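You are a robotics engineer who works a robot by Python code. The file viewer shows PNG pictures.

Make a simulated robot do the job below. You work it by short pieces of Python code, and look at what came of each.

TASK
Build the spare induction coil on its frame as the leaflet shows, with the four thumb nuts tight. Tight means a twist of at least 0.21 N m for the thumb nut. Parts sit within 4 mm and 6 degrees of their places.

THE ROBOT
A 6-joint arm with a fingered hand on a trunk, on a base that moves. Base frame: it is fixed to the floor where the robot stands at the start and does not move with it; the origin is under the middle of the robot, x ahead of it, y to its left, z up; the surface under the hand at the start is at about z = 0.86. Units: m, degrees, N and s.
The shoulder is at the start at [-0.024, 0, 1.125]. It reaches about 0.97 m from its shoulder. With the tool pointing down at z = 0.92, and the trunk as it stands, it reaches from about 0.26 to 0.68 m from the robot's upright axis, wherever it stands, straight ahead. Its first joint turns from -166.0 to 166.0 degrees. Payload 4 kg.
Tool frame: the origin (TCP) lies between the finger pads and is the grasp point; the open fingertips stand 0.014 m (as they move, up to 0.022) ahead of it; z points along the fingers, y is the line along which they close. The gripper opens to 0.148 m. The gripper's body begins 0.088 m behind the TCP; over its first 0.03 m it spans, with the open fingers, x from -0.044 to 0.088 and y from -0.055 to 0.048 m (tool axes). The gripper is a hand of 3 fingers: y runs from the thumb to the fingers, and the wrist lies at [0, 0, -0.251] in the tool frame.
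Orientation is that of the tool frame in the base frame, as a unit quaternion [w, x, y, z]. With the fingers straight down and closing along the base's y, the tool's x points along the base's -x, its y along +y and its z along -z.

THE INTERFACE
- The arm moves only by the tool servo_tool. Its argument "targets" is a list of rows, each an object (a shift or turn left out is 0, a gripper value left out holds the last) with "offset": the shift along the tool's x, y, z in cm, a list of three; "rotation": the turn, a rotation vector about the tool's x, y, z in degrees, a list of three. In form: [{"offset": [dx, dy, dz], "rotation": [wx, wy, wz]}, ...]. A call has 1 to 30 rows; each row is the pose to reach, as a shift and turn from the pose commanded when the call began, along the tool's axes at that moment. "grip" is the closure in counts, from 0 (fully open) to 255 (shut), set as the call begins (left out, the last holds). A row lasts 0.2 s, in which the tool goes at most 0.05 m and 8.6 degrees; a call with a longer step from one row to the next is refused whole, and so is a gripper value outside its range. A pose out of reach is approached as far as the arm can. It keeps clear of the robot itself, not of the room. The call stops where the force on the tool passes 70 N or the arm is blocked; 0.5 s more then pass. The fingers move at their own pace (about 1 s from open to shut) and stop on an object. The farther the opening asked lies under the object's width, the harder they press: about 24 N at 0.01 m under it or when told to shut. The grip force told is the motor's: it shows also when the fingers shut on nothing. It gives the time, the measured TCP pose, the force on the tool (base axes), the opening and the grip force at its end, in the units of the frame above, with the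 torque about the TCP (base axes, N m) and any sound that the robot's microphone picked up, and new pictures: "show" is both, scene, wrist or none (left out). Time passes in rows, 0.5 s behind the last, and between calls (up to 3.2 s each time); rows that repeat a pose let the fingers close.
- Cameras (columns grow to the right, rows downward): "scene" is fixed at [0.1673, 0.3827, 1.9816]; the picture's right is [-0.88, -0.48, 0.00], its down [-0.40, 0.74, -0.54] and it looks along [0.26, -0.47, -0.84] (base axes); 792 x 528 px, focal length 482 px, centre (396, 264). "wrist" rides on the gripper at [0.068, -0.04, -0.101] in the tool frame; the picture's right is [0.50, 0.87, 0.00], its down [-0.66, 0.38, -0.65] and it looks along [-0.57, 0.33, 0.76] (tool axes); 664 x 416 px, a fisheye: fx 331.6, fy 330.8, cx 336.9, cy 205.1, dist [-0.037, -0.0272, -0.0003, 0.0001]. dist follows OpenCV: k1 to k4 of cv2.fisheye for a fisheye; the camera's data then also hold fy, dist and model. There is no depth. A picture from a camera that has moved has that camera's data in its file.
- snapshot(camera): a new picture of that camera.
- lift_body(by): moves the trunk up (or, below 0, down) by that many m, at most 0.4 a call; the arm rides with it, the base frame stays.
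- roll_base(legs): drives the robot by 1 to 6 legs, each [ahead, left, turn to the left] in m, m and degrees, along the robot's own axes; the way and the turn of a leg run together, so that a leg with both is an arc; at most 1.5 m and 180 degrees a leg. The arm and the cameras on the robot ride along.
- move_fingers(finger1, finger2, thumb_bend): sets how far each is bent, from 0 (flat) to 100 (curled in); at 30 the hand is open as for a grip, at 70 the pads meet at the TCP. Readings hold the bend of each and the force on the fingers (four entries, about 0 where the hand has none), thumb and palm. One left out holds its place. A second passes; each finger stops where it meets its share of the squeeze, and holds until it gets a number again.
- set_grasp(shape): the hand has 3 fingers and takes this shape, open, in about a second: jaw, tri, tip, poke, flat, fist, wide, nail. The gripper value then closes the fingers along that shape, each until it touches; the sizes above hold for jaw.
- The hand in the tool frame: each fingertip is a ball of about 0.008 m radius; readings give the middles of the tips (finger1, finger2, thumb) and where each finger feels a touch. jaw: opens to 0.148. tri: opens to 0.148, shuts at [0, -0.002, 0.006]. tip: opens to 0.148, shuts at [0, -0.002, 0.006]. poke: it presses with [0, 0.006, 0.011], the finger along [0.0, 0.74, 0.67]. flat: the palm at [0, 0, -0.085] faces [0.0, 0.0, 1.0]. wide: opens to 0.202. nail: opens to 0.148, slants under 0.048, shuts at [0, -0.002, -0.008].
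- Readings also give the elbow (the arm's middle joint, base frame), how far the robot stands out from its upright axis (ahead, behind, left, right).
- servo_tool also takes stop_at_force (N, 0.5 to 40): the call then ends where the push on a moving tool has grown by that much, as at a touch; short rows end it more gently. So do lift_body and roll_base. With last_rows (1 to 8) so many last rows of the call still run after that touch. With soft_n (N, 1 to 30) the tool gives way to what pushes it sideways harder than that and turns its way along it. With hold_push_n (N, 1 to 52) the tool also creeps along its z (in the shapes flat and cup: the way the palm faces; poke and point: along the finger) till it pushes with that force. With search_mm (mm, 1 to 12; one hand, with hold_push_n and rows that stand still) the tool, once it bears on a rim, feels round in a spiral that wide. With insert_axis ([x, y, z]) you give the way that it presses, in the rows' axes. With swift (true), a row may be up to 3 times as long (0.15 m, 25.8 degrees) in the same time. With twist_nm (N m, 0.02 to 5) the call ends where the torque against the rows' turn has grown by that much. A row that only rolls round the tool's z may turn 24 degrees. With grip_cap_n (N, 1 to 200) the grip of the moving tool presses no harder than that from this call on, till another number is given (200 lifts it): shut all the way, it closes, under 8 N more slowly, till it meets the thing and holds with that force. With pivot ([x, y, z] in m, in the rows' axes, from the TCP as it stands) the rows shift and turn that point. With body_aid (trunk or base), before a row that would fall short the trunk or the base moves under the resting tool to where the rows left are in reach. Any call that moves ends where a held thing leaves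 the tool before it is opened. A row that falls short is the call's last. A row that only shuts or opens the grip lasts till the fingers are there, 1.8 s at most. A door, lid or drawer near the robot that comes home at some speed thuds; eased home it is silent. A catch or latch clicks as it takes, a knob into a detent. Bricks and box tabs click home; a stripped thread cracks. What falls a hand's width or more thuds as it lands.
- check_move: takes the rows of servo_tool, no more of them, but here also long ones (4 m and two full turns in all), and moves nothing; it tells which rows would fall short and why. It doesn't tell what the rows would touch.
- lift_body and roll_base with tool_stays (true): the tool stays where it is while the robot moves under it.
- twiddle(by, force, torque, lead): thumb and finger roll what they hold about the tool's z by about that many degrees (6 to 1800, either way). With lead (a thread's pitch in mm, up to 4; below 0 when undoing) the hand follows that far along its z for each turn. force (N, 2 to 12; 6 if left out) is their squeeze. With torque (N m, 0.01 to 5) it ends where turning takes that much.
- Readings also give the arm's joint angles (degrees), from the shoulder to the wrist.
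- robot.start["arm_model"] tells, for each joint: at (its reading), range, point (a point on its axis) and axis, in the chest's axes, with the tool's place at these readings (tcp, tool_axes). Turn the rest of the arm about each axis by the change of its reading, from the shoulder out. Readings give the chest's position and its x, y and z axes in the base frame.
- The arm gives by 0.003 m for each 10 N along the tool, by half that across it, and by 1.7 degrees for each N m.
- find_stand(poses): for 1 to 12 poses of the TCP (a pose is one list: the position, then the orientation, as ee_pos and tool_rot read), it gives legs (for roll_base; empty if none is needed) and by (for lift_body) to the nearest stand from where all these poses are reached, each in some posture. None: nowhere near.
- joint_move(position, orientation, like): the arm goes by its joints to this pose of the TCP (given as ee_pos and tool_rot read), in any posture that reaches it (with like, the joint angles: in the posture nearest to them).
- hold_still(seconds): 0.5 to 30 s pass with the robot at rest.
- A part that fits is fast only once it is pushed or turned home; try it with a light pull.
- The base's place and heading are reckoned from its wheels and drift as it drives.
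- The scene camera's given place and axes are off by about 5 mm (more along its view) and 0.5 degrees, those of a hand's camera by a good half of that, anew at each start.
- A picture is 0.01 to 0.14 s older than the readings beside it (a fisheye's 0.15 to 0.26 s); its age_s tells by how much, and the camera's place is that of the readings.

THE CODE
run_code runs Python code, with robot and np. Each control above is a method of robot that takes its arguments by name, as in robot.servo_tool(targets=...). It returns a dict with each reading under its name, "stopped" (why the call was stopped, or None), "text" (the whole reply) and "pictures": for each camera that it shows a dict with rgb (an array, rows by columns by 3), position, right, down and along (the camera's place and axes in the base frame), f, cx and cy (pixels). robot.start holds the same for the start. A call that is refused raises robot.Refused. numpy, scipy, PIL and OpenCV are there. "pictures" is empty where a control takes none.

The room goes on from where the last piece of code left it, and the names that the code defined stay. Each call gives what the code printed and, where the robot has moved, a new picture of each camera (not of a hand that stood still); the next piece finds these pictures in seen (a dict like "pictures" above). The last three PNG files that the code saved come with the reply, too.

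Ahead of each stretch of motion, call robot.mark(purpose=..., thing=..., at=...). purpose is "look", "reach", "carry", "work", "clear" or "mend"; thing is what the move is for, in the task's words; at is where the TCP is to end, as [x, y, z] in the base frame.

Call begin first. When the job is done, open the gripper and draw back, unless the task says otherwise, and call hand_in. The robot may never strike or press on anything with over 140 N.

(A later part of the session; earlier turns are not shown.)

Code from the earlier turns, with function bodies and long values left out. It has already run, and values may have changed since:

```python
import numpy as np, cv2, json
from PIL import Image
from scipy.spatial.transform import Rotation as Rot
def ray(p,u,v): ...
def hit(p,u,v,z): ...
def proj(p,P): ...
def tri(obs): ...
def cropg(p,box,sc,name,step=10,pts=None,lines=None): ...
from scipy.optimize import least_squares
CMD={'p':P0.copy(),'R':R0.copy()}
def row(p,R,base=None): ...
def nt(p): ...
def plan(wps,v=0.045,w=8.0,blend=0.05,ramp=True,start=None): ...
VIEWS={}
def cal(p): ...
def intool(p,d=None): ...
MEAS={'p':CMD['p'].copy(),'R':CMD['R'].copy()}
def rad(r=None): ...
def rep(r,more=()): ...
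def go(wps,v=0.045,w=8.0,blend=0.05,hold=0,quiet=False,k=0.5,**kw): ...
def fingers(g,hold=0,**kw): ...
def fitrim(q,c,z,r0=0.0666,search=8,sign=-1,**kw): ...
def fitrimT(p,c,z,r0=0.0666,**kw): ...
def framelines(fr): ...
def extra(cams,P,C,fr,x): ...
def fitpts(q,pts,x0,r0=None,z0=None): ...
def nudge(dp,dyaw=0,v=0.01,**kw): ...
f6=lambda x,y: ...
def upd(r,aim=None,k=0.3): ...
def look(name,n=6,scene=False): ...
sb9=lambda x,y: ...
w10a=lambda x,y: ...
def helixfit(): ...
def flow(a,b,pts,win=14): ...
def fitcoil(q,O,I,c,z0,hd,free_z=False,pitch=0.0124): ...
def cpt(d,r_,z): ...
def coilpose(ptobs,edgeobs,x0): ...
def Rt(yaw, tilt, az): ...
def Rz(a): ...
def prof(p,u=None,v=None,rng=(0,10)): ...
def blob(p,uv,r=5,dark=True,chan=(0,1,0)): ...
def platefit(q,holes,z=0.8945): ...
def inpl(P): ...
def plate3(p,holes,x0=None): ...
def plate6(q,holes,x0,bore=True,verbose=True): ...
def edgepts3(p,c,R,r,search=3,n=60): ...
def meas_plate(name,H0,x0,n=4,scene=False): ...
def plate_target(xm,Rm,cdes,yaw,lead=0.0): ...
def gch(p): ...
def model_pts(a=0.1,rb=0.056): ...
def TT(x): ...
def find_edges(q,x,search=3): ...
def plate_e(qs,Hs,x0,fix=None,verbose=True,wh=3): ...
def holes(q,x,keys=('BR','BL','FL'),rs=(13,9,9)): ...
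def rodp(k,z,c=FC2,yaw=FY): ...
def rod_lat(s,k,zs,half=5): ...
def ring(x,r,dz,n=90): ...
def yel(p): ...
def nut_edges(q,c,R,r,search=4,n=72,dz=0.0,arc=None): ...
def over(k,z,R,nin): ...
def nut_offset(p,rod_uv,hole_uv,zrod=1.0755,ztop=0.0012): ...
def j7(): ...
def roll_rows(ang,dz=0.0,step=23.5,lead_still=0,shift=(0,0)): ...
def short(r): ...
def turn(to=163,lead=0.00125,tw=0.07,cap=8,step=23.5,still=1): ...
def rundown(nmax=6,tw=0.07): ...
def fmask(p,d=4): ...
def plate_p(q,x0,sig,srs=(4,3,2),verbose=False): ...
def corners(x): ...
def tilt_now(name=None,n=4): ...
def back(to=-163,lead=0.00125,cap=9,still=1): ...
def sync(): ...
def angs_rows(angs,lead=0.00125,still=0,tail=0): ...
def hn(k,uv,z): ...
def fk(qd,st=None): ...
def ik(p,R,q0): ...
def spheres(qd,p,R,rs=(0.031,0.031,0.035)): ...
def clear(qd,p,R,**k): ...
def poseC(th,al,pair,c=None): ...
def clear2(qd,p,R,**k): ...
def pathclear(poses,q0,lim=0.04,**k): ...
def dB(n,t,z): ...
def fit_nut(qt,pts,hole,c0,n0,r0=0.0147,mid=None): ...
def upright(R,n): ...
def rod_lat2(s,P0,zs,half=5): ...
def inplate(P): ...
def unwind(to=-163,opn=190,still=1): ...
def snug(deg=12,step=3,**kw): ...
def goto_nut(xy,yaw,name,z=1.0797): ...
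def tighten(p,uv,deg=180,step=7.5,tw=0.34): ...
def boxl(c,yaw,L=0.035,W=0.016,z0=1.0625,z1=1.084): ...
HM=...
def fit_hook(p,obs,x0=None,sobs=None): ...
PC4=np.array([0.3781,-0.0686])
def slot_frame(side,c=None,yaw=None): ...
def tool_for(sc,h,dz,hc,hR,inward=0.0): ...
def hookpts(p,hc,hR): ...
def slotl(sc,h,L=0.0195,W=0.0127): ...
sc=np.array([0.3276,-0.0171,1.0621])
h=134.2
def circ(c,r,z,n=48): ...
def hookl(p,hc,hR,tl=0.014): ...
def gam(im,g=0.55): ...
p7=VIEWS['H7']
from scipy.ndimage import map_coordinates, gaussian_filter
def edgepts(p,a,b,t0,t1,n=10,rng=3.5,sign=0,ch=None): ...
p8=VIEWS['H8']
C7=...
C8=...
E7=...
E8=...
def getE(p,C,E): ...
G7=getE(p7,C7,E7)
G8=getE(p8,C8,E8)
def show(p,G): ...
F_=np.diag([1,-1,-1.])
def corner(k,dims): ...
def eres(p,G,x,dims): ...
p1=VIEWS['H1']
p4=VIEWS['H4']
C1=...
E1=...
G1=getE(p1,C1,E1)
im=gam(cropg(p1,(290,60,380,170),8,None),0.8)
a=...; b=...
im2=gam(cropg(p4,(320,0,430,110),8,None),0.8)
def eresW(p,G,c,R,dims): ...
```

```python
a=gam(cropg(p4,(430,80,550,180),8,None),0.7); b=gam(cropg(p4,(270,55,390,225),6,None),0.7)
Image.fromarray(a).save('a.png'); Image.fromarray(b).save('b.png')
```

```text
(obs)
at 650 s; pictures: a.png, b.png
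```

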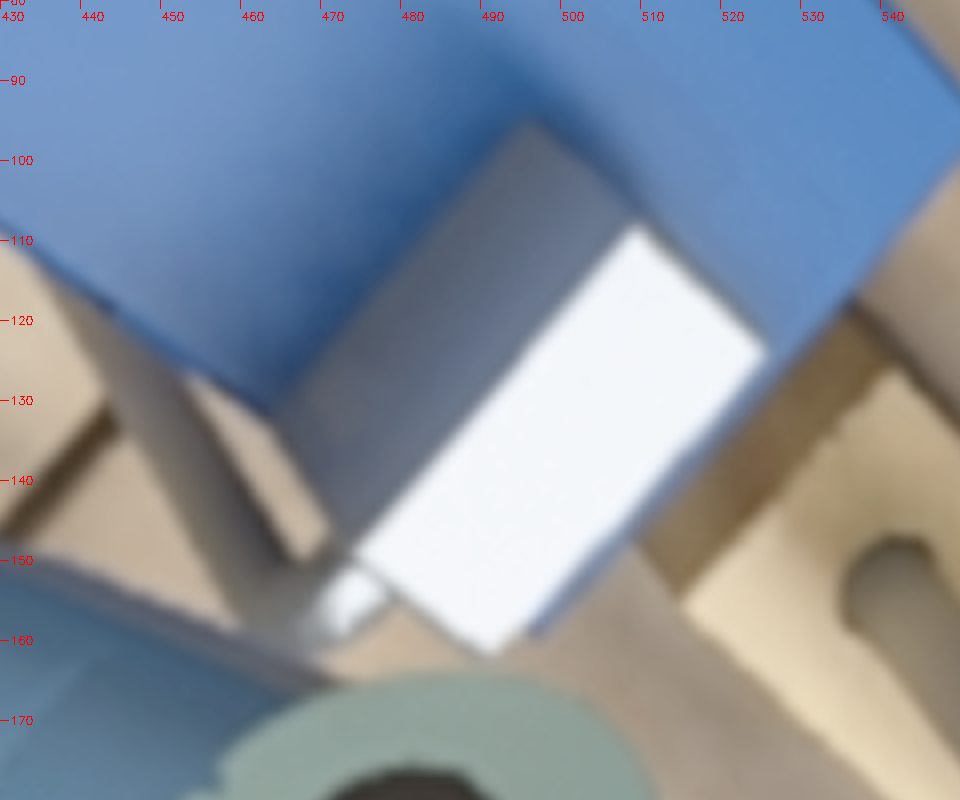

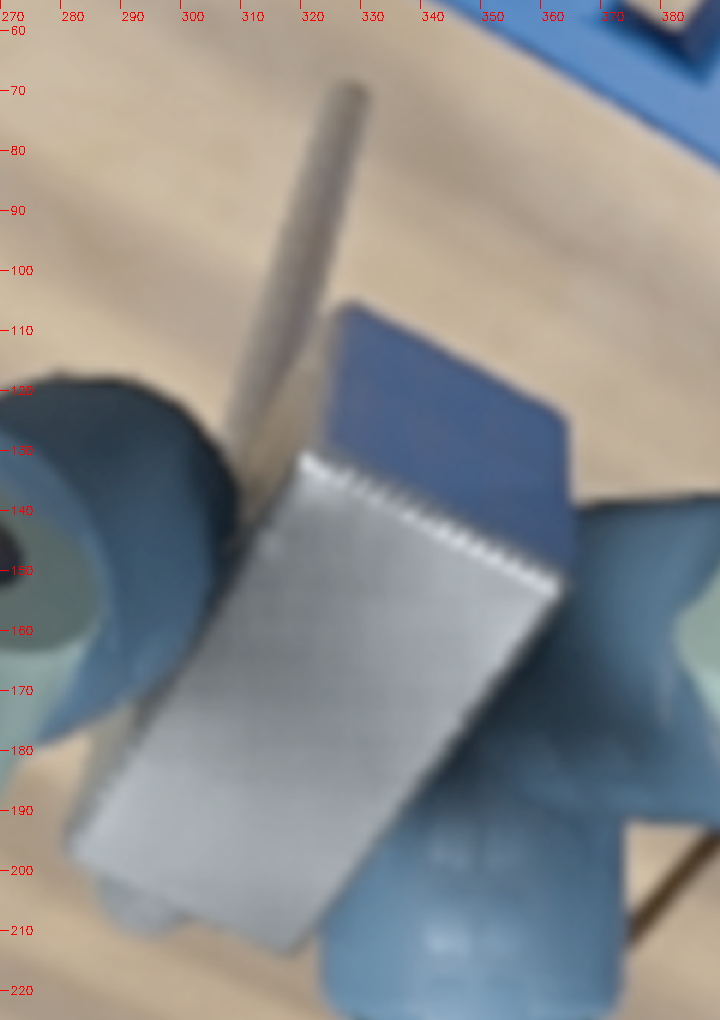

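```python
q1_,q2_,q3_,q4_=[cal(VIEWS[n]) for n in ['H1','H2','H3','H4']]
print('FL',tri([(q1_,270.7,106),(q4_,326,46)]))
print('BL',tri([(q1_,333,4),(q2_,323.3,17),(q3_,324.3,17)]))
print('BR',tri([(q1_,527,138.5),(q2_,549,180.3),(q3_,549,181.5),(q4_,553.7,95.3)]))
C4={'tBL':(509.5,107.8),'tBR':(526,124),'tFR':(491.3,162.2),'tFL':(474.3,149),'bBL':(496.5,94.7),'bFL':(463.3,132)}
def fitc(x,z0): 
    return np.concatenate([np.ravel(proj(q4_,np.r_[x[:2],z0]+Rz(x[2])@corner(k,x[3:])))-C4[k] for k in C4])
for z0 in (1.0605,1.0625):
    o=least_squares(lambda x:fitc(x,z0),[0.47,-0.6,-15,.035,.016,.0215],x_scale=[.001,.001,1,.001,.001,.001]); print(np.round(o.x,4),np.round(o.fun,1),nt(np.r_[o.x[:2],1]))
S=np.array([hit(q4_,u,v,1.0625) for u,v in [(388.3,31.5),(406.5,43.8),(387,69.7),(366.5,58.3)]])
print(S, S.mean(0), [nt(s_) for s_ in S], nt(S.mean(0)), nt(np.array([0.4953,-0.5173,1])))
print('front edge', nt(hit(q4_,326,46,1.0625)), nt(hit(q4_,400,88.5,1.0625)), nt(hit(q4_,463,132,1.0625)), nt(hit(q1_,270.7,106,1.0625)),nt(hit(q1_,304.5,122,1.0625)),nt(hit(q1_,345,141.5,1.0625)))
print('block back H1',nt(hit(q1_,338.3,71.5,1.0625)),nt(hit(q1_,366.5,85.5,1.0625)))
print('block back H2',nt(hit(q2_,326.5,105,1.0625)),nt(hit(q2_,365,124,1.0625)))
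```

```text
FL (array([ 0.48387809, -0.48349217,  1.05879375]), [array([-0.9, -0.7]), array([0.8, 0.7])])
BL (array([ 0.54471421, -0.50331254,  1.04653845]), [array([ 0., -0.]), array([ 0.1, -0.7]), array([-0.1,  0.7])])
BR (array([ 0.50953179, -0.63778941,  1.05974365]), [array([-1.2, -1.9]), array([-0.2,  0.3]), array([0.2, 0.4]), array([1. , 1.2])])
[  0.4715  -0.5953 -15.7773   0.0345   0.0174   0.0207] [ 0.4  0.3  0.1 -0.   0.1 -0.1 -0.3 -0.3 -0.4 -0.2  0.2  0.4] [ 0.6173 -0.4422  1.    ]
[  0.4721  -0.594  -15.7773   0.0341   0.0172   0.0204] [ 0.4  0.3  0.1 -0.   0.1 -0.1 -0.3 -0.3 -0.4 -0.2  0.2  0.4] [ 0.6176 -0.4408  1.    ]
[[ 0.50306665 -0.51268353  1.0625    ]
 [ 0.49951407 -0.52456419  1.0625    ]
 [ 0.48098257 -0.51926733  1.0625    ]
 [ 0.48406899 -0.50615794  1.0625    ]] [ 0.49190807 -0.51566825  1.0625    ] [array([ 0.6249, -0.3542,  1.0625]), array([ 0.6248, -0.3666,  1.0625]), array([ 0.6055, -0.3666,  1.0625]), array([ 0.6048, -0.3531,  1.0625])] [ 0.615  -0.3601  1.0625] [ 0.6187 -0.3607  1.    ]
front edge [ 0.5993 -0.3304  1.0625] [ 0.6001 -0.3796  1.0625] [ 0.6005 -0.4318  1.0625] [ 0.6001 -0.3319  1.0625] [ 0.6001 -0.3523  1.0625] [ 0.6005 -0.3775  1.0625]
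block back H1 [ 0.6343 -0.3533  1.0625] [ 0.635  -0.3695  1.0625]
block back H2 [ 0.6343 -0.3524  1.0625] [ 0.6352 -0.3698  1.0625]
at 650 s; pictures: none, as the robot has not moved
```

```python
def tipl(p,r=0.008):
    q=cal(p); L=[]
    for t in p['tips']:
        c=p['tp']+p['tR']@t; d=c-q['position']; d/=np.linalg.norm(d); a=np.cross(d,[0,0,1.]); a/=np.linalg.norm(a); b=np.cross(d,a)
        L.append([c+r*(a*np.cos(x)+b*np.sin(x)) for x in np.linspace(0,2*np.pi,40)])
    return L
a=gam(cropg(cal(p1),(220,90,460,270),3.5,None,lines=tipl(p1)),0.7); b=gam(cropg(cal(p8),(220,90,460,270),3.5,None,lines=tipl(p8)),0.6)
Image.fromarray(np.hstack([a,b])).save('a.png')
# thickness of the stand's top from its slot, and of the plate from its bore
for dz in (0.010,0.014,0.018):
    print(dz,[np.round(proj(q4_,s_+np.array([0,0,-dz])+0.0012*(S.mean(0)-s_)/np.linalg.norm(S.mean(0)-s_)*1.4),1) for s_ in S[1:3]])
q7=cal(p7)
Image.fromarray(gam(cropg(q7,(200,170,340,260),8,None,lines=[circ(PC4,0.056,1.0621-dz) for dz in(0,0.01,0.014,0.018)]),0.6)).save('b.png')
```

```text
0.01 [array([400.5,  41.1]), array([384.7,  62.3])]
0.014 [array([399.3,  39.8]), array([383.8,  60.6])]
0.018 [array([398.2,  38.5]), array([382.9,  58.9])]
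at 650 s; pictures: a.png, b.png
```

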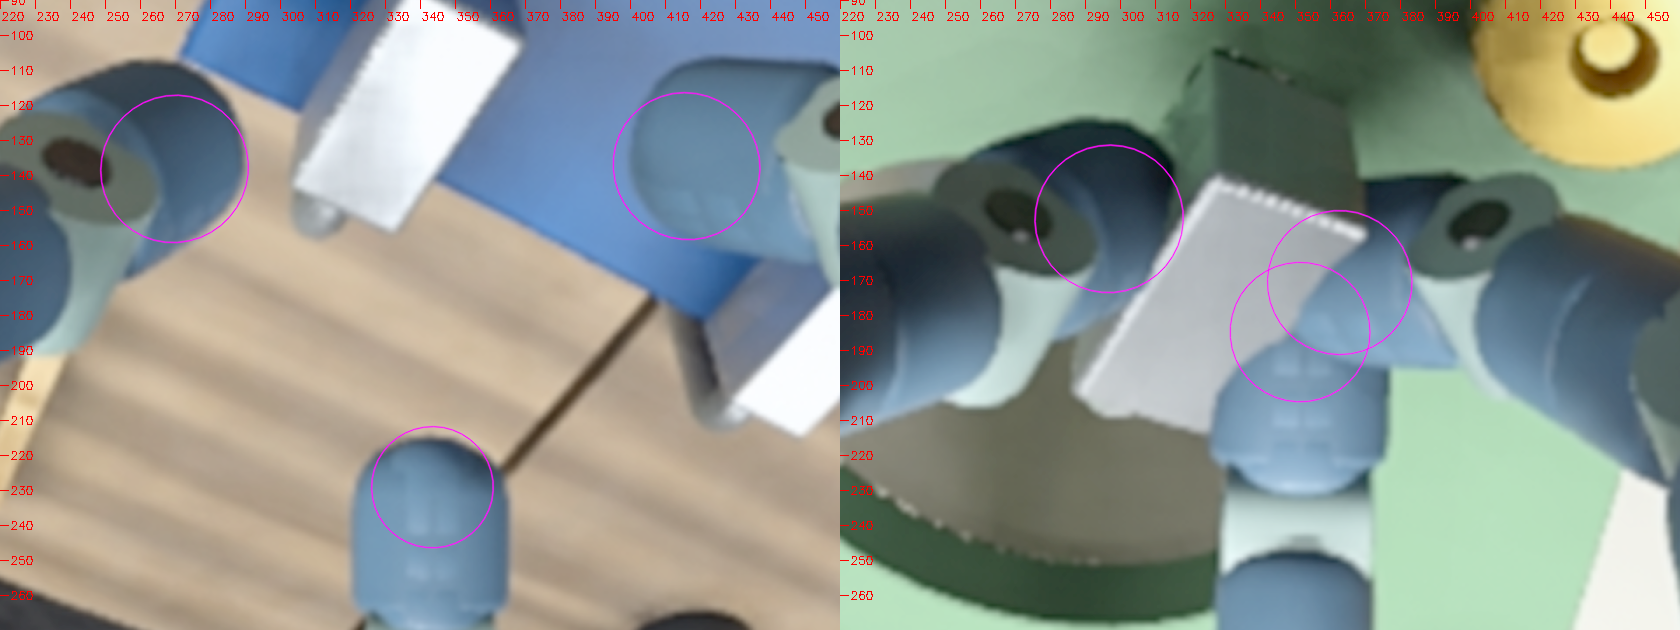

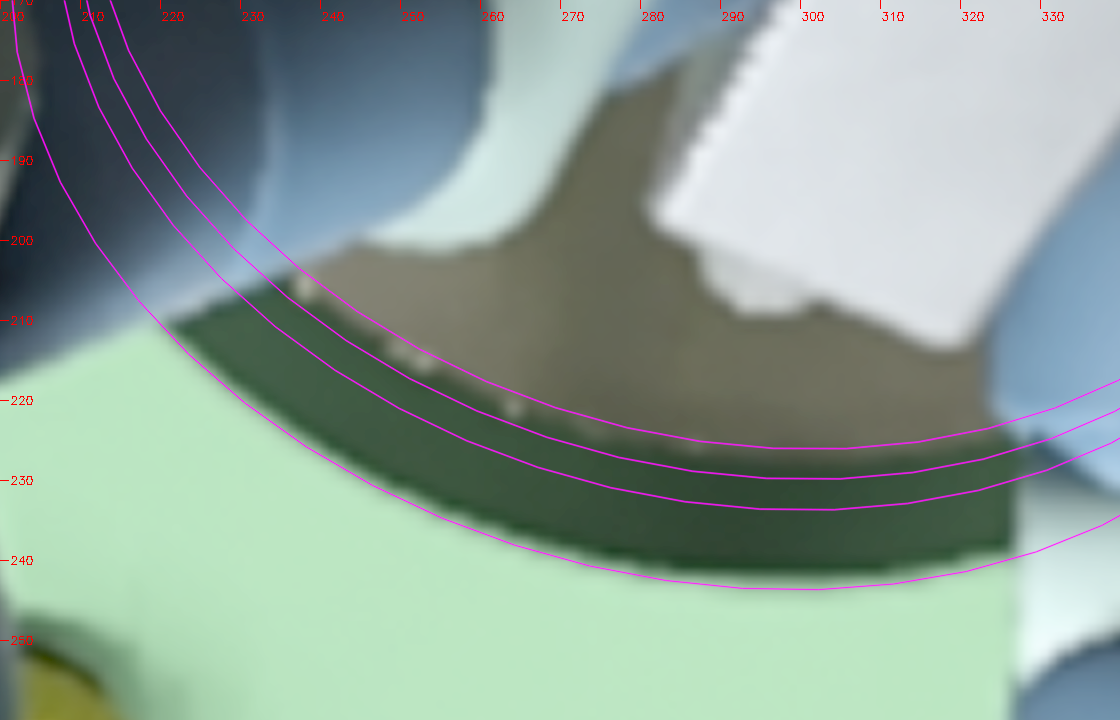

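```python
dims=(0.0345,0.017,0.0205)
def efit(p,G,x0,dims=dims):
    o=least_squares(lambda x:eres(p,G,x,dims),x0,x_scale=[.001]*3+[1]*3,loss='soft_l1',f_scale=0.4); print(np.round(o.x,4),np.round(np.sqrt(np.mean(o.fun**2)),2))
    return o.x[:3],F_@Rot.from_euler('zyx',o.x[3:],degrees=True).as_matrix()
h7=efit(p7,G7,[0.0016,-0.009,0.0158,1.4,-5,-2.4]); h8=efit(p8,G8,[0.0024,-0.0097,0.0148,3,-7,5.7])
def tenon_err(p,hc,hR,sc,h,tl=0.014,pose=None):
    tp,tR=(p['tp'],p['tR']) if pose is None else pose
    T=tp+tR@(hc+hR@np.array([-0.0015,0,-tl])); Rw=Rz(h).T@tR@hR
    return np.round(1000*Rz(h).T@(T-sc),1), np.round(Rot.from_matrix(Rw).as_rotvec(degrees=True),1)
# slot as H8 sees it
q8=cal(p8); print('slot corner H8',hit(q8,326.3,103.5,1.0621),'H7',hit(q7,333.6,82.7,1.0621))
print('H7 hook at H7',tenon_err(p7,*h7,sc,h)); print('H7 hook at H8 pose',tenon_err(p8,*h7,sc,h)); print('H8',tenon_err(p8,*h8,sc,h))
print(tool_for(sc,h,0.018,*h8))
```

```text
[ 0.0017 -0.0097  0.0145  2.1121 -4.741  -1.3608] 0.78
[ 0.0022 -0.0101  0.0137  1.9631 -5.8982  7.0244] 0.4
slot corner H8 [ 0.31689305 -0.01483452  1.0621    ] H7 [ 0.31749087 -0.01458066  1.0621    ]
H7 hook at H7 (array([-1.1,  0.7, 28.4]), array([1. , 0.8, 0.7]))
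H7 hook at H8 pose (array([-1. ,  0.4,  3.7]), array([1. , 1.1, 0.3]))
H8 (array([-0. ,  2.8,  4.7]), array([ 9.3, -0.3, -0.7]))
(array([ 0.33326372, -0.01093945,  1.09504288]), array([[-0.66863898,  0.72636719,  0.1590994 ],
       [ 0.73645232,  0.67645633,  0.00669426],
       [-0.1027613 ,  0.12164517, -0.98723987]]))
at 650 s; pictures: none, as the robot has not moved
```

```python
hc,hR=h8
sc=np.array([0.3274,-0.0172,1.0621])
pa,Ra=tool_for(sc,h,0.019,hc,hR)
robot.mark(purpose='mend',thing='hook',at=[float(x) for x in pa])
r=go([(pa,Ra)],v=0.004,w=3,hold=2,stop_at_force=4)
p=look('H9',6); q1=cal(p)
Image.fromarray(gam(cropg(q1,(270,80,390,225),7,None,lines=hookl(p,hc,hR)+slotl(sc,h)))).save('a.png')
Image.fromarray(gam(cropg(q1,(270,80,390,225),7,None))).save('b.png')
```

```text
t=651.1 stop: None read [0.3323, -0.0097, 1.0944] cam [ 0.3327 -0.0099  1.0952] yaw 132.12 z [ 0.1513  0.0096 -0.9884] F [0.3, -0.1, -2.7] T [0.02, -0.01, -0.06] w 0.0186 ff 24.0 fingers [0.0, 0.0, 0.1, 0.0, 21.5, 0.0] rad [0.0075 0.0062 0.0202] q [-36.4, -5.1, 0.0, 121.7, -11.9, 50.4, 0.7]
   mean force : [-0.01, 0.3, -1.89]
   touch : [None, None, [0.0003, -0.0174, 0.0037]]
at 651 s; pictures: scene, wrist, a.png, b.png
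```

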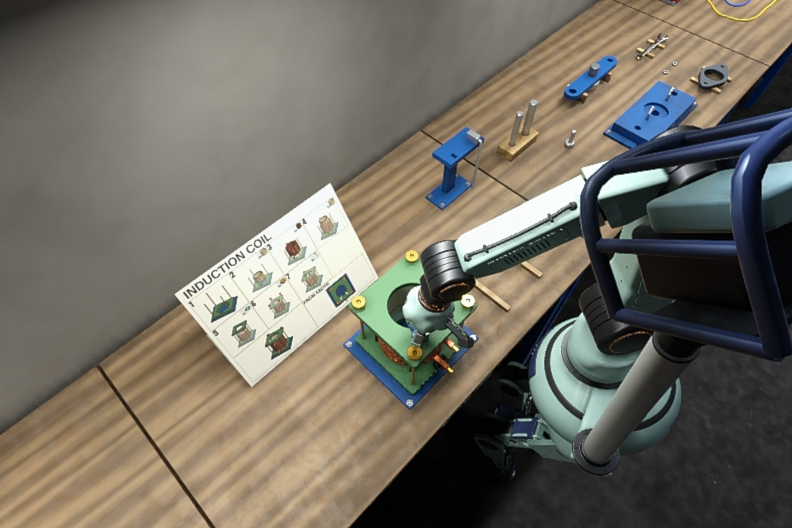

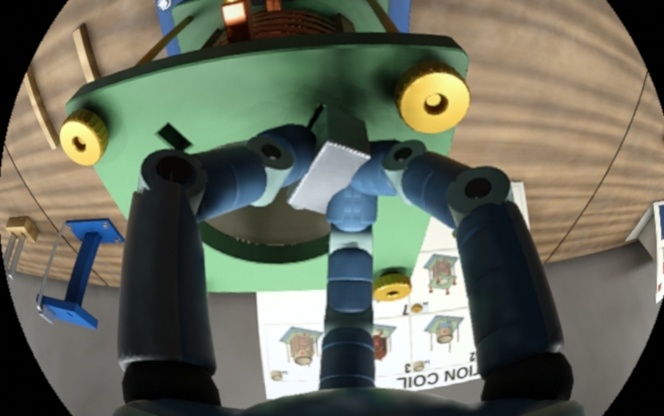

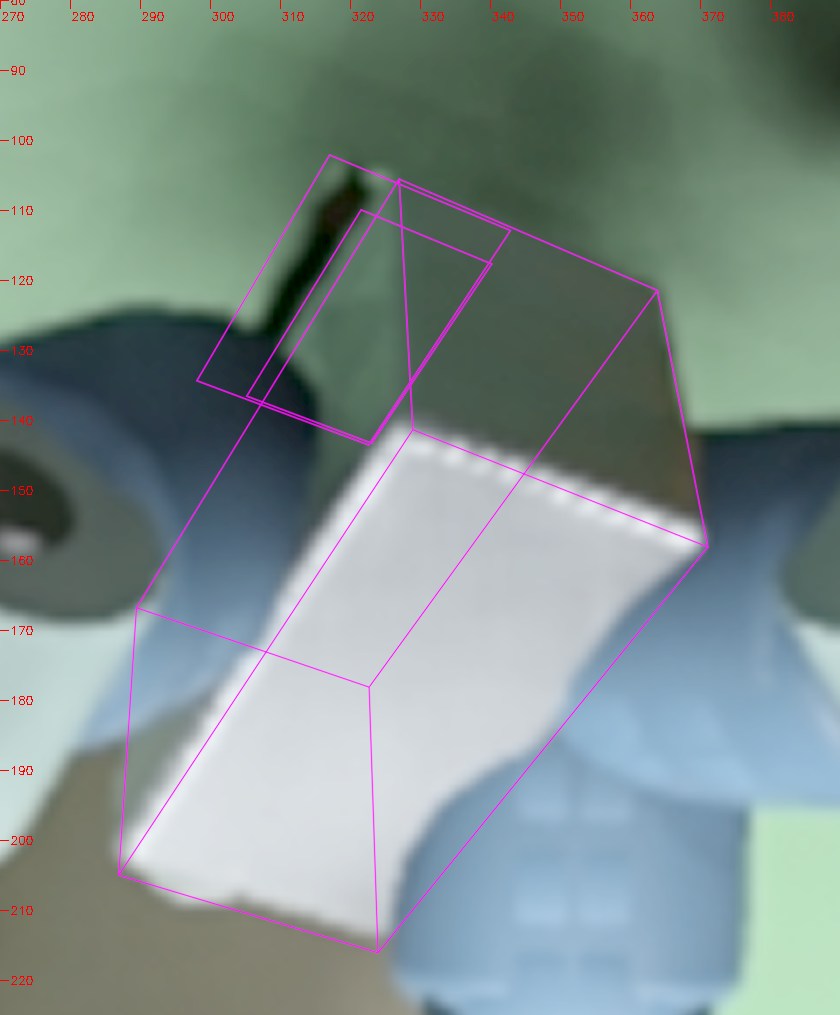

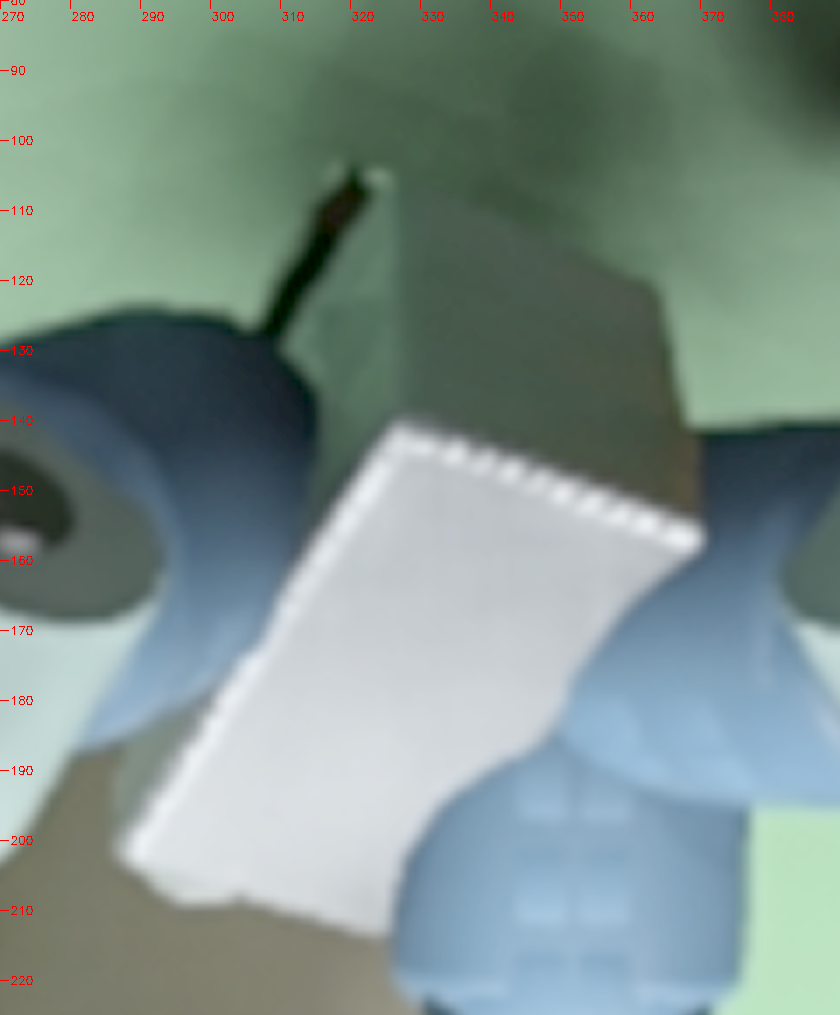

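```python
p9=VIEWS['H9']; q9=cal(p9)
G9=getE(p9,C8,E8); h9=efit(p9,G9,[0.0024,-0.0097,0.0148,3,-7,5.7])
print(tenon_err(p9,*h9,sc,h))
for uv in [(320.5,104),(313,113),(307.5,125)]: print(np.round(1000*Rz(h).T@(hit(q9,*uv,1.0621)-sc),1))
for uv in [(333.6,82.7),(353,92),(316.8,109),(326,94)]: print('H7',np.round(1000*Rz(h).T@(hit(q7,*uv,1.0621)-sc),1))
# right slot and left nut as further checks of the camera's place
for nm,qq,pp in (('H7',q7,p7),('H8',q8,p8),('H9',q9,p9)):
    c=np.ravel(proj(qq,slot_frame('R')[0])); g=pp['rgb'].astype(float).sum(2); x0,y0=int(c[0])-22,int(c[1])-22; sub=g[y0:y0+44,x0:x0+44]
    m=(sub<0.45*np.percentile(sub,75)).astype(np.uint8); n_,lab=cv2.connectedComponents(m); yy,xx=np.nonzero(lab==lab[22,22])
    print(nm,len(xx),hit(qq,xx.mean()+x0,yy.mean()+y0,1.0621))
```

```text
[ 0.0023 -0.0105  0.0134  2.0798 -5.956   8.0459] 0.6
(array([1.4, 0.2, 4.3]), array([ 1.2, -0.5, -0.1]))
[9.5 4.6 0. ]
[3.9 5.4 0. ]
[-3.1  4.7  0. ]
H7 [8.8 5.3 0. ]
H7 [ 9.2 -5.6  0. ]
H7 [-9.2  5.6  0. ]
H7 [1.1 5.5 0. ]
H7 391 [ 0.30756213 -0.08655116  1.0621    ]
H8 440 [ 0.30696138 -0.08651273  1.0621    ]
H9 839 [ 0.31138506 -0.0897771   1.0621    ]
at 651 s; pictures: none, as the robot has not moved
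```

```python
hc,hR=h9
sync()
p0=MEAS['p']+Rz(h)@np.array([-0.0003,-0.0004,0]); R0=CMD['R']
R0=Rot.from_rotvec(Rz(h)@np.radians([-0.8,0.3,0])).as_matrix()@R0
pb=p0+np.array([0,0,-0.0215])
robot.mark(purpose='carry',thing='hook',at=[float(x) for x in pb])
r=go([(p0+[0,0,-0.002],R0),(pb,R0)],v=0.002,w=2,blend=0.001,hold=1,stop_at_force=3.5)
print(r.get('sound'),r.get('sounds'))
p=look('H10',6); q1=cal(p)
Image.fromarray(gam(cropg(q1,(270,80,390,225),7,None,lines=slotl(sc,h)))).save('a.png')
```

```text
t=652.4 stop: stopped in row 4: the force on the tool changed by as much as was asked; the commanded pose now lies on the row's line, as far along as the tool got read [0.3329, -0.01, 1.0937] cam [ 0.3325 -0.0097  1.0936] yaw 132.04 z [ 0.1682  0.0109 -0.9857] F [-0.2, 0.0, -1.6] T [0.03, -0.01, 0.03] w 0.0184 ff 24.0 fingers [0.0, 0.1, 0.1, 0.0, 21.5, 0.1] rad [0.0075 0.0055 0.0184] q [-36.8, -5.3, 0.0, 122.4, -13.0, 49.3, 1.8]
   touch : [None, None, [0.0004, -0.0166, 0.0039]]
   stopped in row 4 : the force on the tool changed by as much as was asked; the commanded pose now lies on the row's line, as far along as the tool got
None None
at 656 s; pictures: scene, wrist, a.png
```

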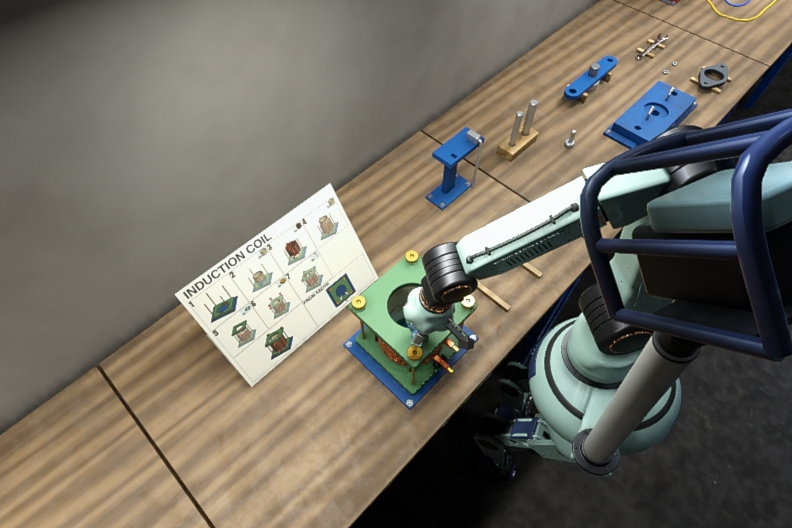

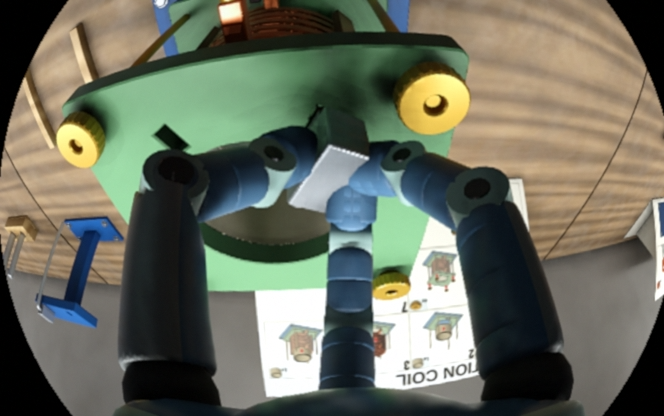

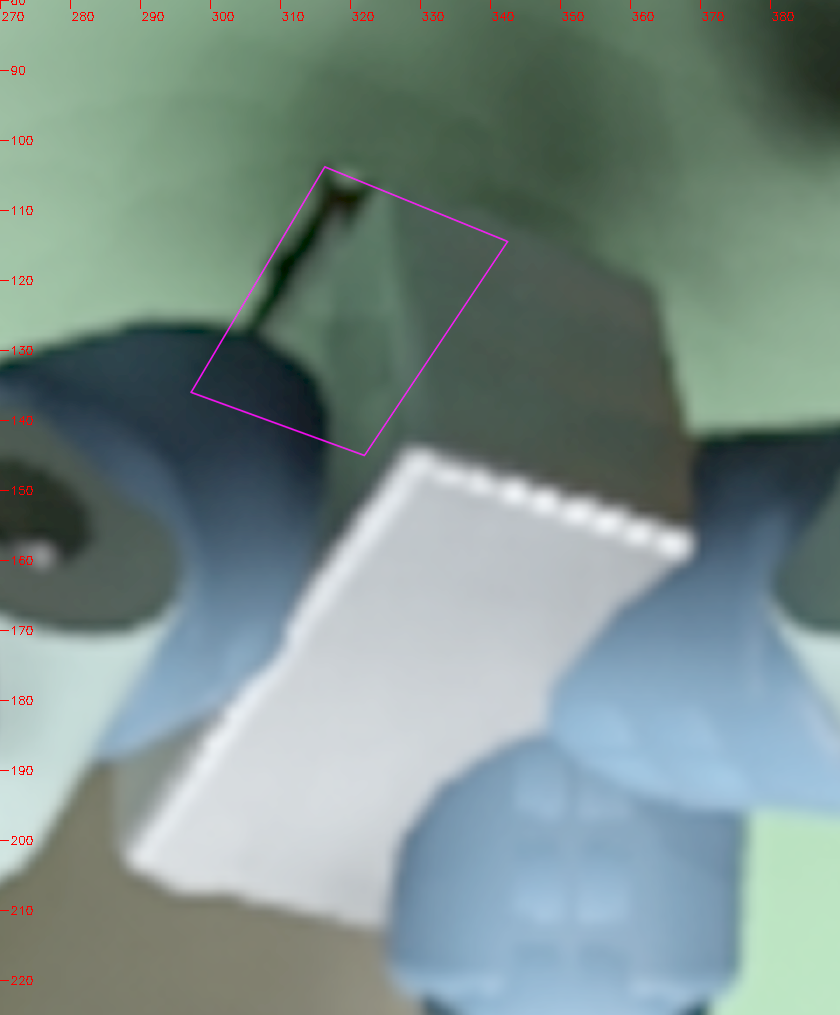

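```python
p10=look('H10',8,scene=True); q10=cal(p10)
C10={'tBL':(329,143.7),'tBR':(369.3,158),'tFL':(287,203),'tFR':(326,212.5),'bBL':(324,107),'bBR':(363,121),'bFL':(285,166)}
G10=getE(p10,C10,E8); h10=efit(p10,G10,[0.0024,-0.0097,0.0148,3,-7,12])
print(tenon_err(p10,*h10,sc,h))
def hookl(p,hc,hR,tl=0.014,tw=0.0045,tx=0.008):
    W=lambda v: p['tp']+p['tR']@(hc+hR@np.array(v))
    sq=[(1,1),(1,-1),(-1,-1),(-1,1),(1,1)]
    L=[[W((a*dims[0]/2,b*dims[1]/2,z)) for a,b in sq] for z in (0,dims[2])]
    L+=[[W((a*dims[0]/2,b*dims[1]/2,z)) for z in (0,dims[2])] for a,b in sq[:4]]
    if tl: L+=[[W((-0.0015+a*tx,b*tw,-tl)) for a,b in sq]]
    return L
print('rod tip',p10['tp']+p10['tR']@(h10[0]+h10[1]@np.array(HM['tip'])))
a=gam(cropg(q10,(270,90,390,225),7,None,lines=hookl(p10,*h10))); b=gam(cropg({'rgb':seen['wrist']['rgb']},(270,90,390,225),7,None))
Image.fromarray(np.hstack([a,b])).save('a.png')
Image.fromarray(np.hstack([gam(cropg(x,(295,92,345,142),14,None,step=5),0.45) for x in (q9,q10)])).save('b.png')
Image.fromarray(np.hstack([gam(cropg(VIEWS[n],(400,310,450,360),14,None,step=5),0.6) for n in ('H7_s','H10_s')])).save('c.png')
```

```text
[ 0.0028 -0.0116  0.0128  2.4904 -7.9721 12.5568] 0.68
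(array([2.5, 2.1, 3.1]), array([ 4.8, -2.1, -0.3]))
rod tip [ 0.32940193 -0.04137208  0.90892183]
at 668 s; pictures: a.png, b.png, c.png
```

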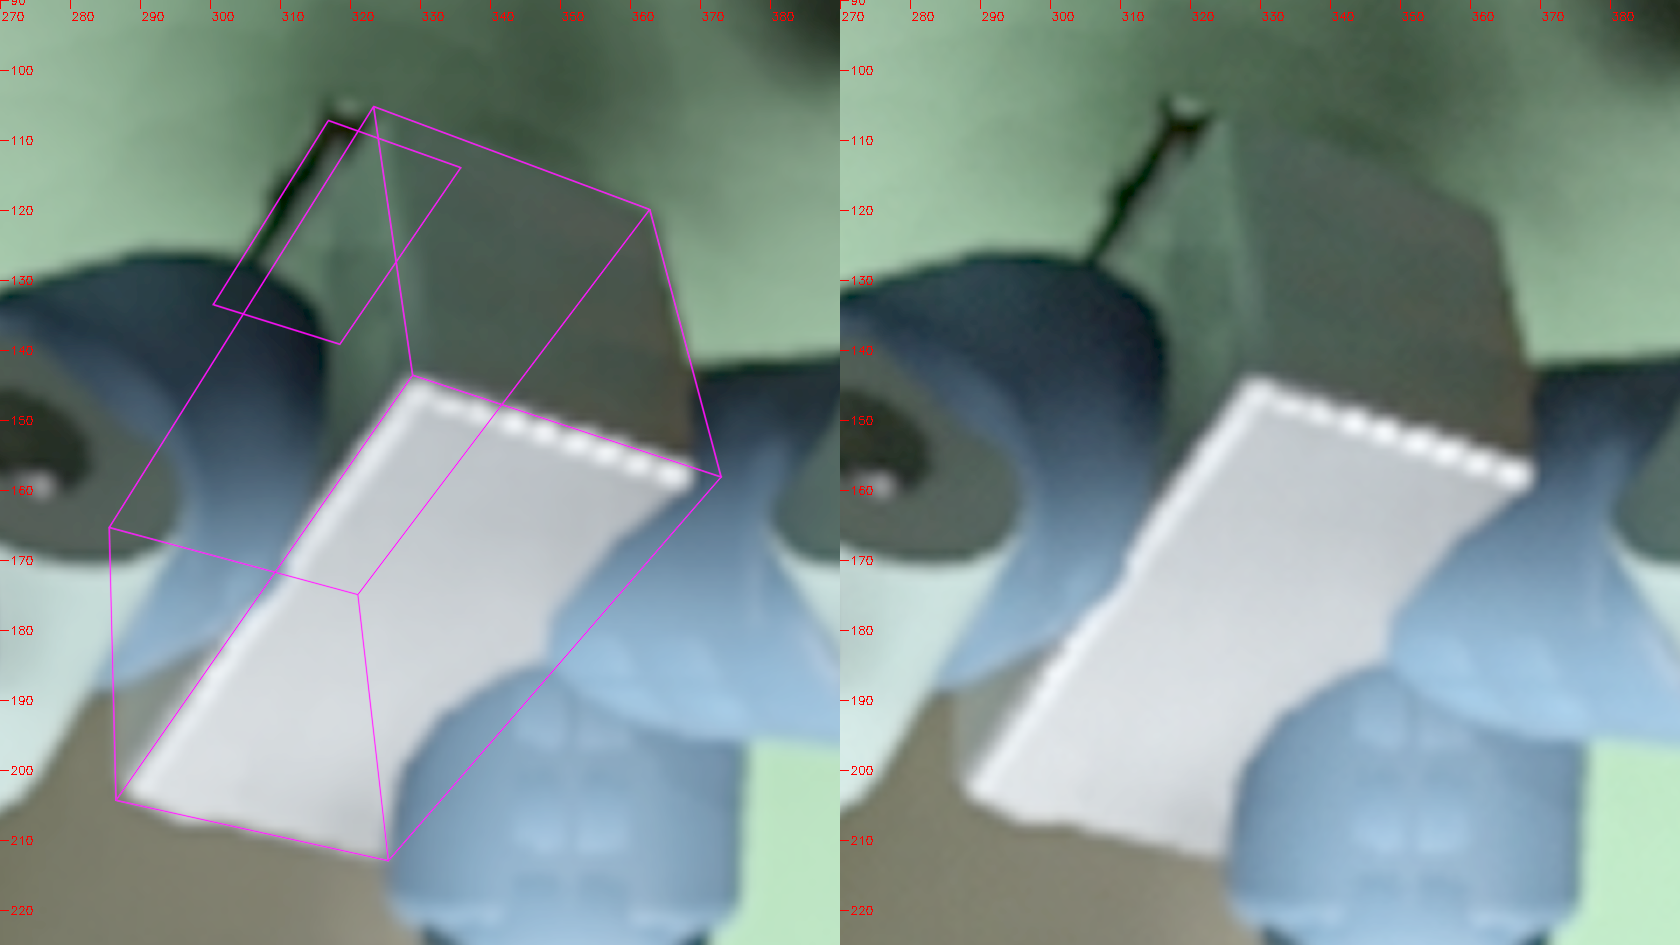

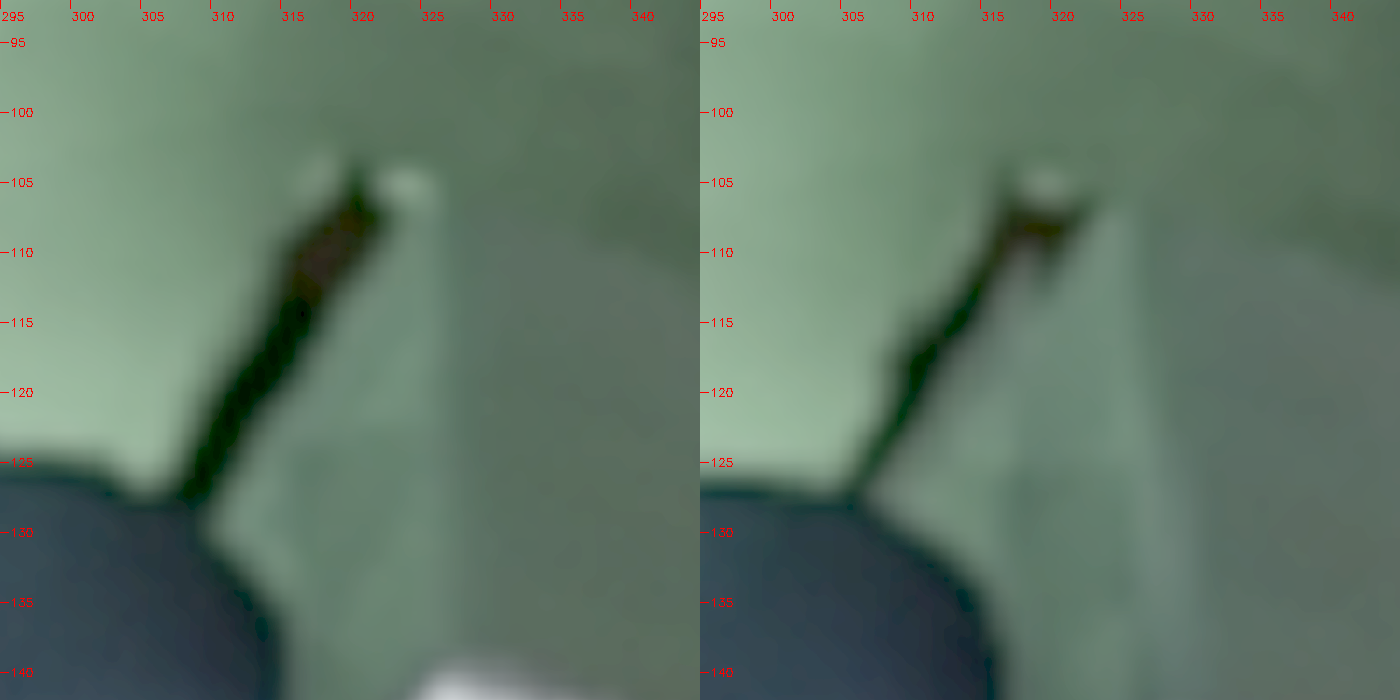

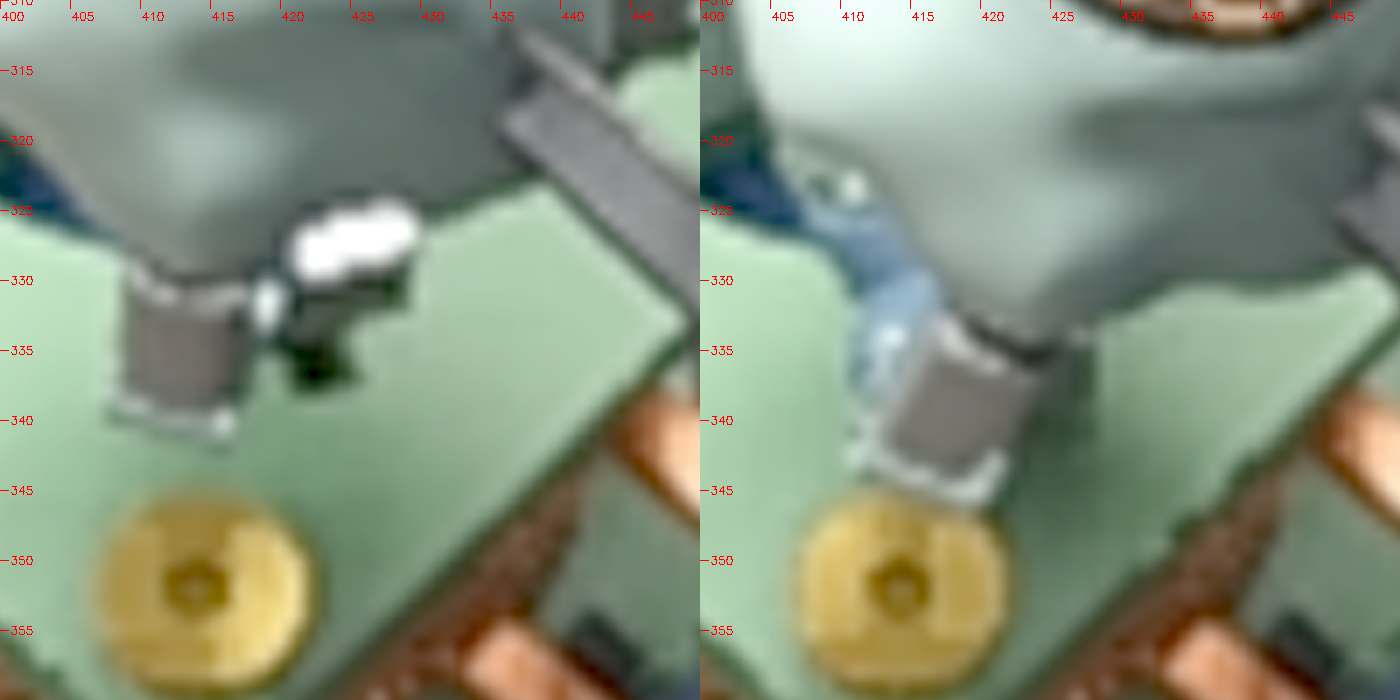

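```python
cpos=intool(p10)['position']
S_=1.04
hcS=cpos+(h10[0]-cpos)*S_; hRS=h10[1]
print(hcS,tenon_err(p10,hcS,hRS,sc,h,tl=0.012))
qt=intool(p10); print(proj(qt,hcS+hRS@np.array([0.006,0.004,-0.012])),proj(qt,hcS+hRS@np.array([0.0065,0.0045,-0.012])))
sync()
piv=MEAS['p']+MEAS['R']@(hcS+hRS@np.array([-0.0015,0,-0.012]))
Rup=Rz(h)@hRS.T
pup=piv-Rup@(hcS+hRS@np.array([-0.0015,0,-0.012]))
print(piv,MEAS['p'],pup,Rup[:,2])
rows=[row(*x) for x in plan([(pup+[0,0,-0.001],Rup),(pup+[0,0,-0.014],Rup)],v=0.0015,w=2,blend=0.001)]
print(len(rows),robot.check_move(targets=rows)['text'][:300])
```

```text
[ 0.00035771 -0.01046228  0.01733127] (array([-0.5,  0.3,  1. ]), array([ 4.8, -2.1, -0.3]))
[317.86804991 112.45338174] [317.36038949 111.25646446]
[ 0.32757134 -0.01780002  1.06313145] [ 0.33249641 -0.00973162  1.09363163] [ 0.32980104 -0.0107145   1.09418689] [ 0.25237182  0.04359249 -0.9666479 ]
13 every row is in reach
fingertips at the last pose, as now bent (base frame): [[0.331, -0.005, 1.078], [0.336, -0.01, 1.078], [0.318, -0.024, 1.073]]
at 673 s; pictures: scene, wrist
```

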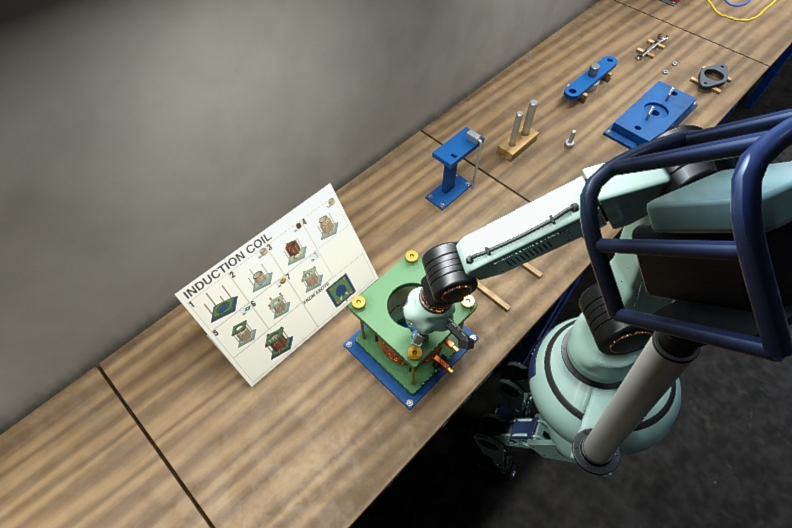

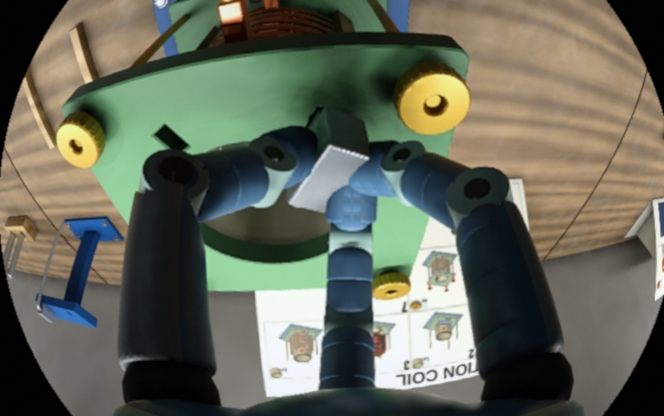

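```python
a=gam(cropg(q10,(270,90,390,225),7,None)); b=gam(cropg({'rgb':seen['wrist']['rgb']},(270,90,390,225),7,None))
Image.fromarray(np.hstack([a,b])).save('a.png')
```

```text
at 673 s; pictures: a.png
```

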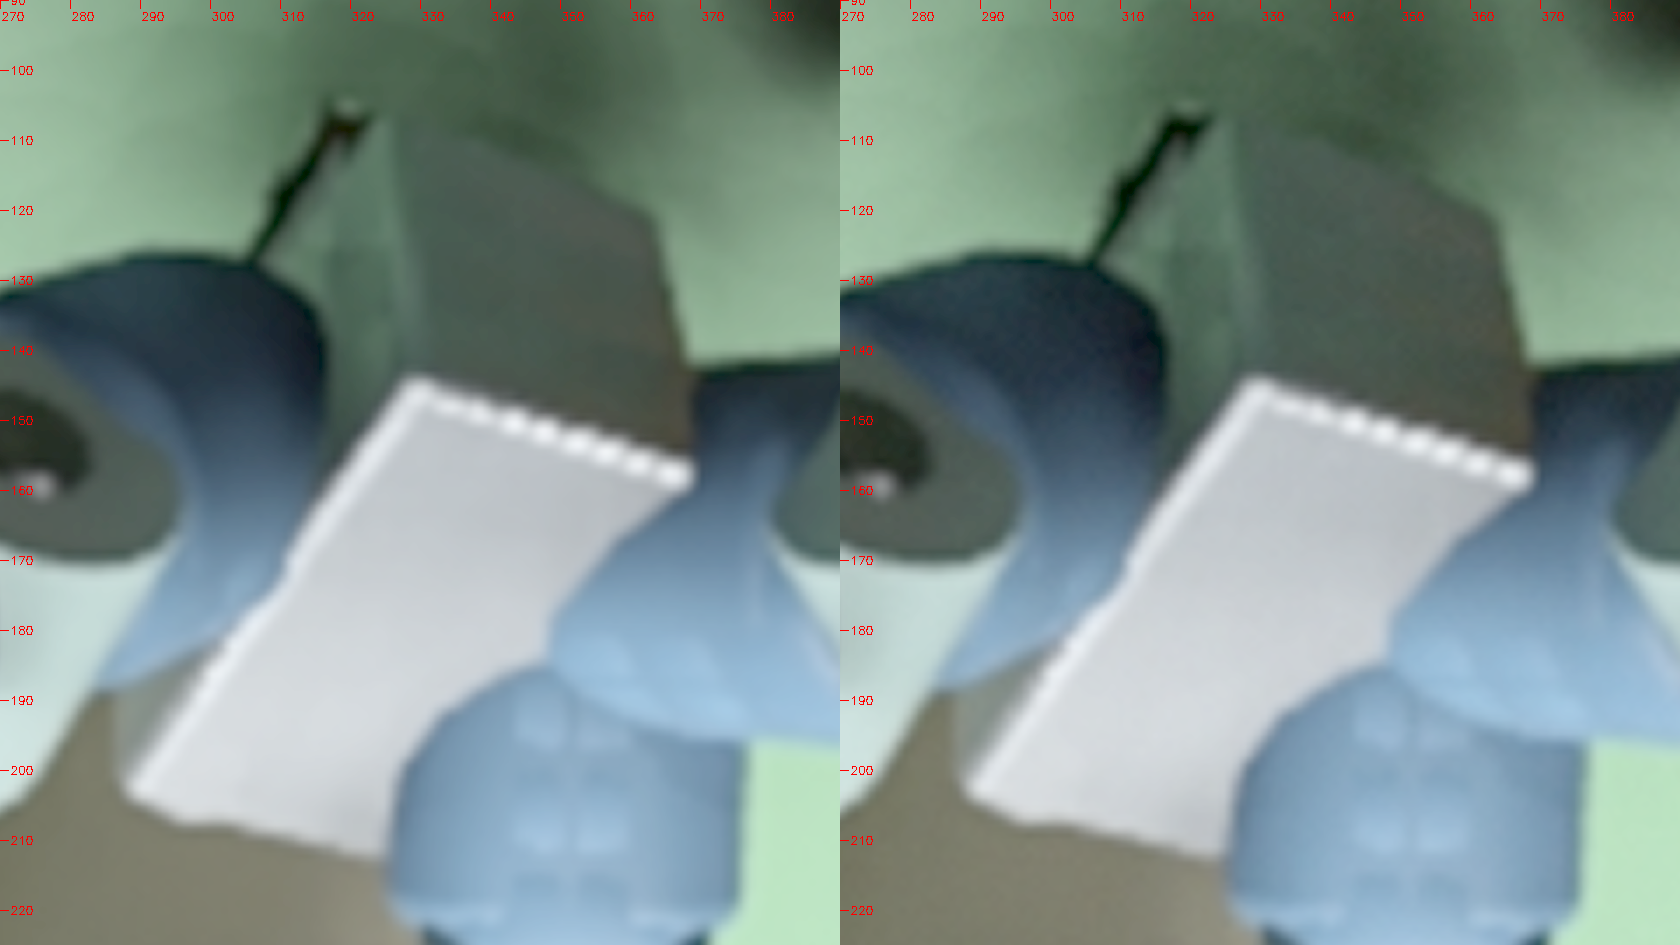

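```python
pb=pup+[0,0,-0.0145]
robot.mark(purpose='carry',thing='hook',at=[float(x) for x in pb])
r=go([(pup+[0,0,-0.001],Rup),(pb,Rup)],v=0.0013,w=2,blend=0.001,hold=1,stop_at_force=4.5)
p=look('H11',3); q1=cal(p)
Image.fromarray(gam(cropg(q1,(270,80,390,225),7,None,lines=slotl(sc,h)))).save('a.png')
```

```text
t=677.0 stop: stopped in row 16: the force on the tool changed by as much as was asked; the commanded pose now lies on the row's line, as far along as the tool got read [0.3291, -0.0101, 1.0818] cam [ 0.3292 -0.0099  1.0817] yaw 131.88 z [ 0.2517  0.0439 -0.9668] F [-0.4, 0.4, 0.2] T [0.02, -0.01, -0.01] w 0.0177 ff 24.6 fingers [0.0, 0.1, 0.0, 0.0, 22.0, 0.1] rad [0.0075 0.0055 0.0184] q [-37.8, -7.5, 0.0, 128.1, -17.4, 41.3, 6.4]
   touch : [None, None, [-0.001, -0.016, 0.0046]]
   stopped in row 16 : the force on the tool changed by as much as was asked; the commanded pose now lies on the row's line, as far along as the tool got
at 677 s; pictures: scene, wrist, a.png
```

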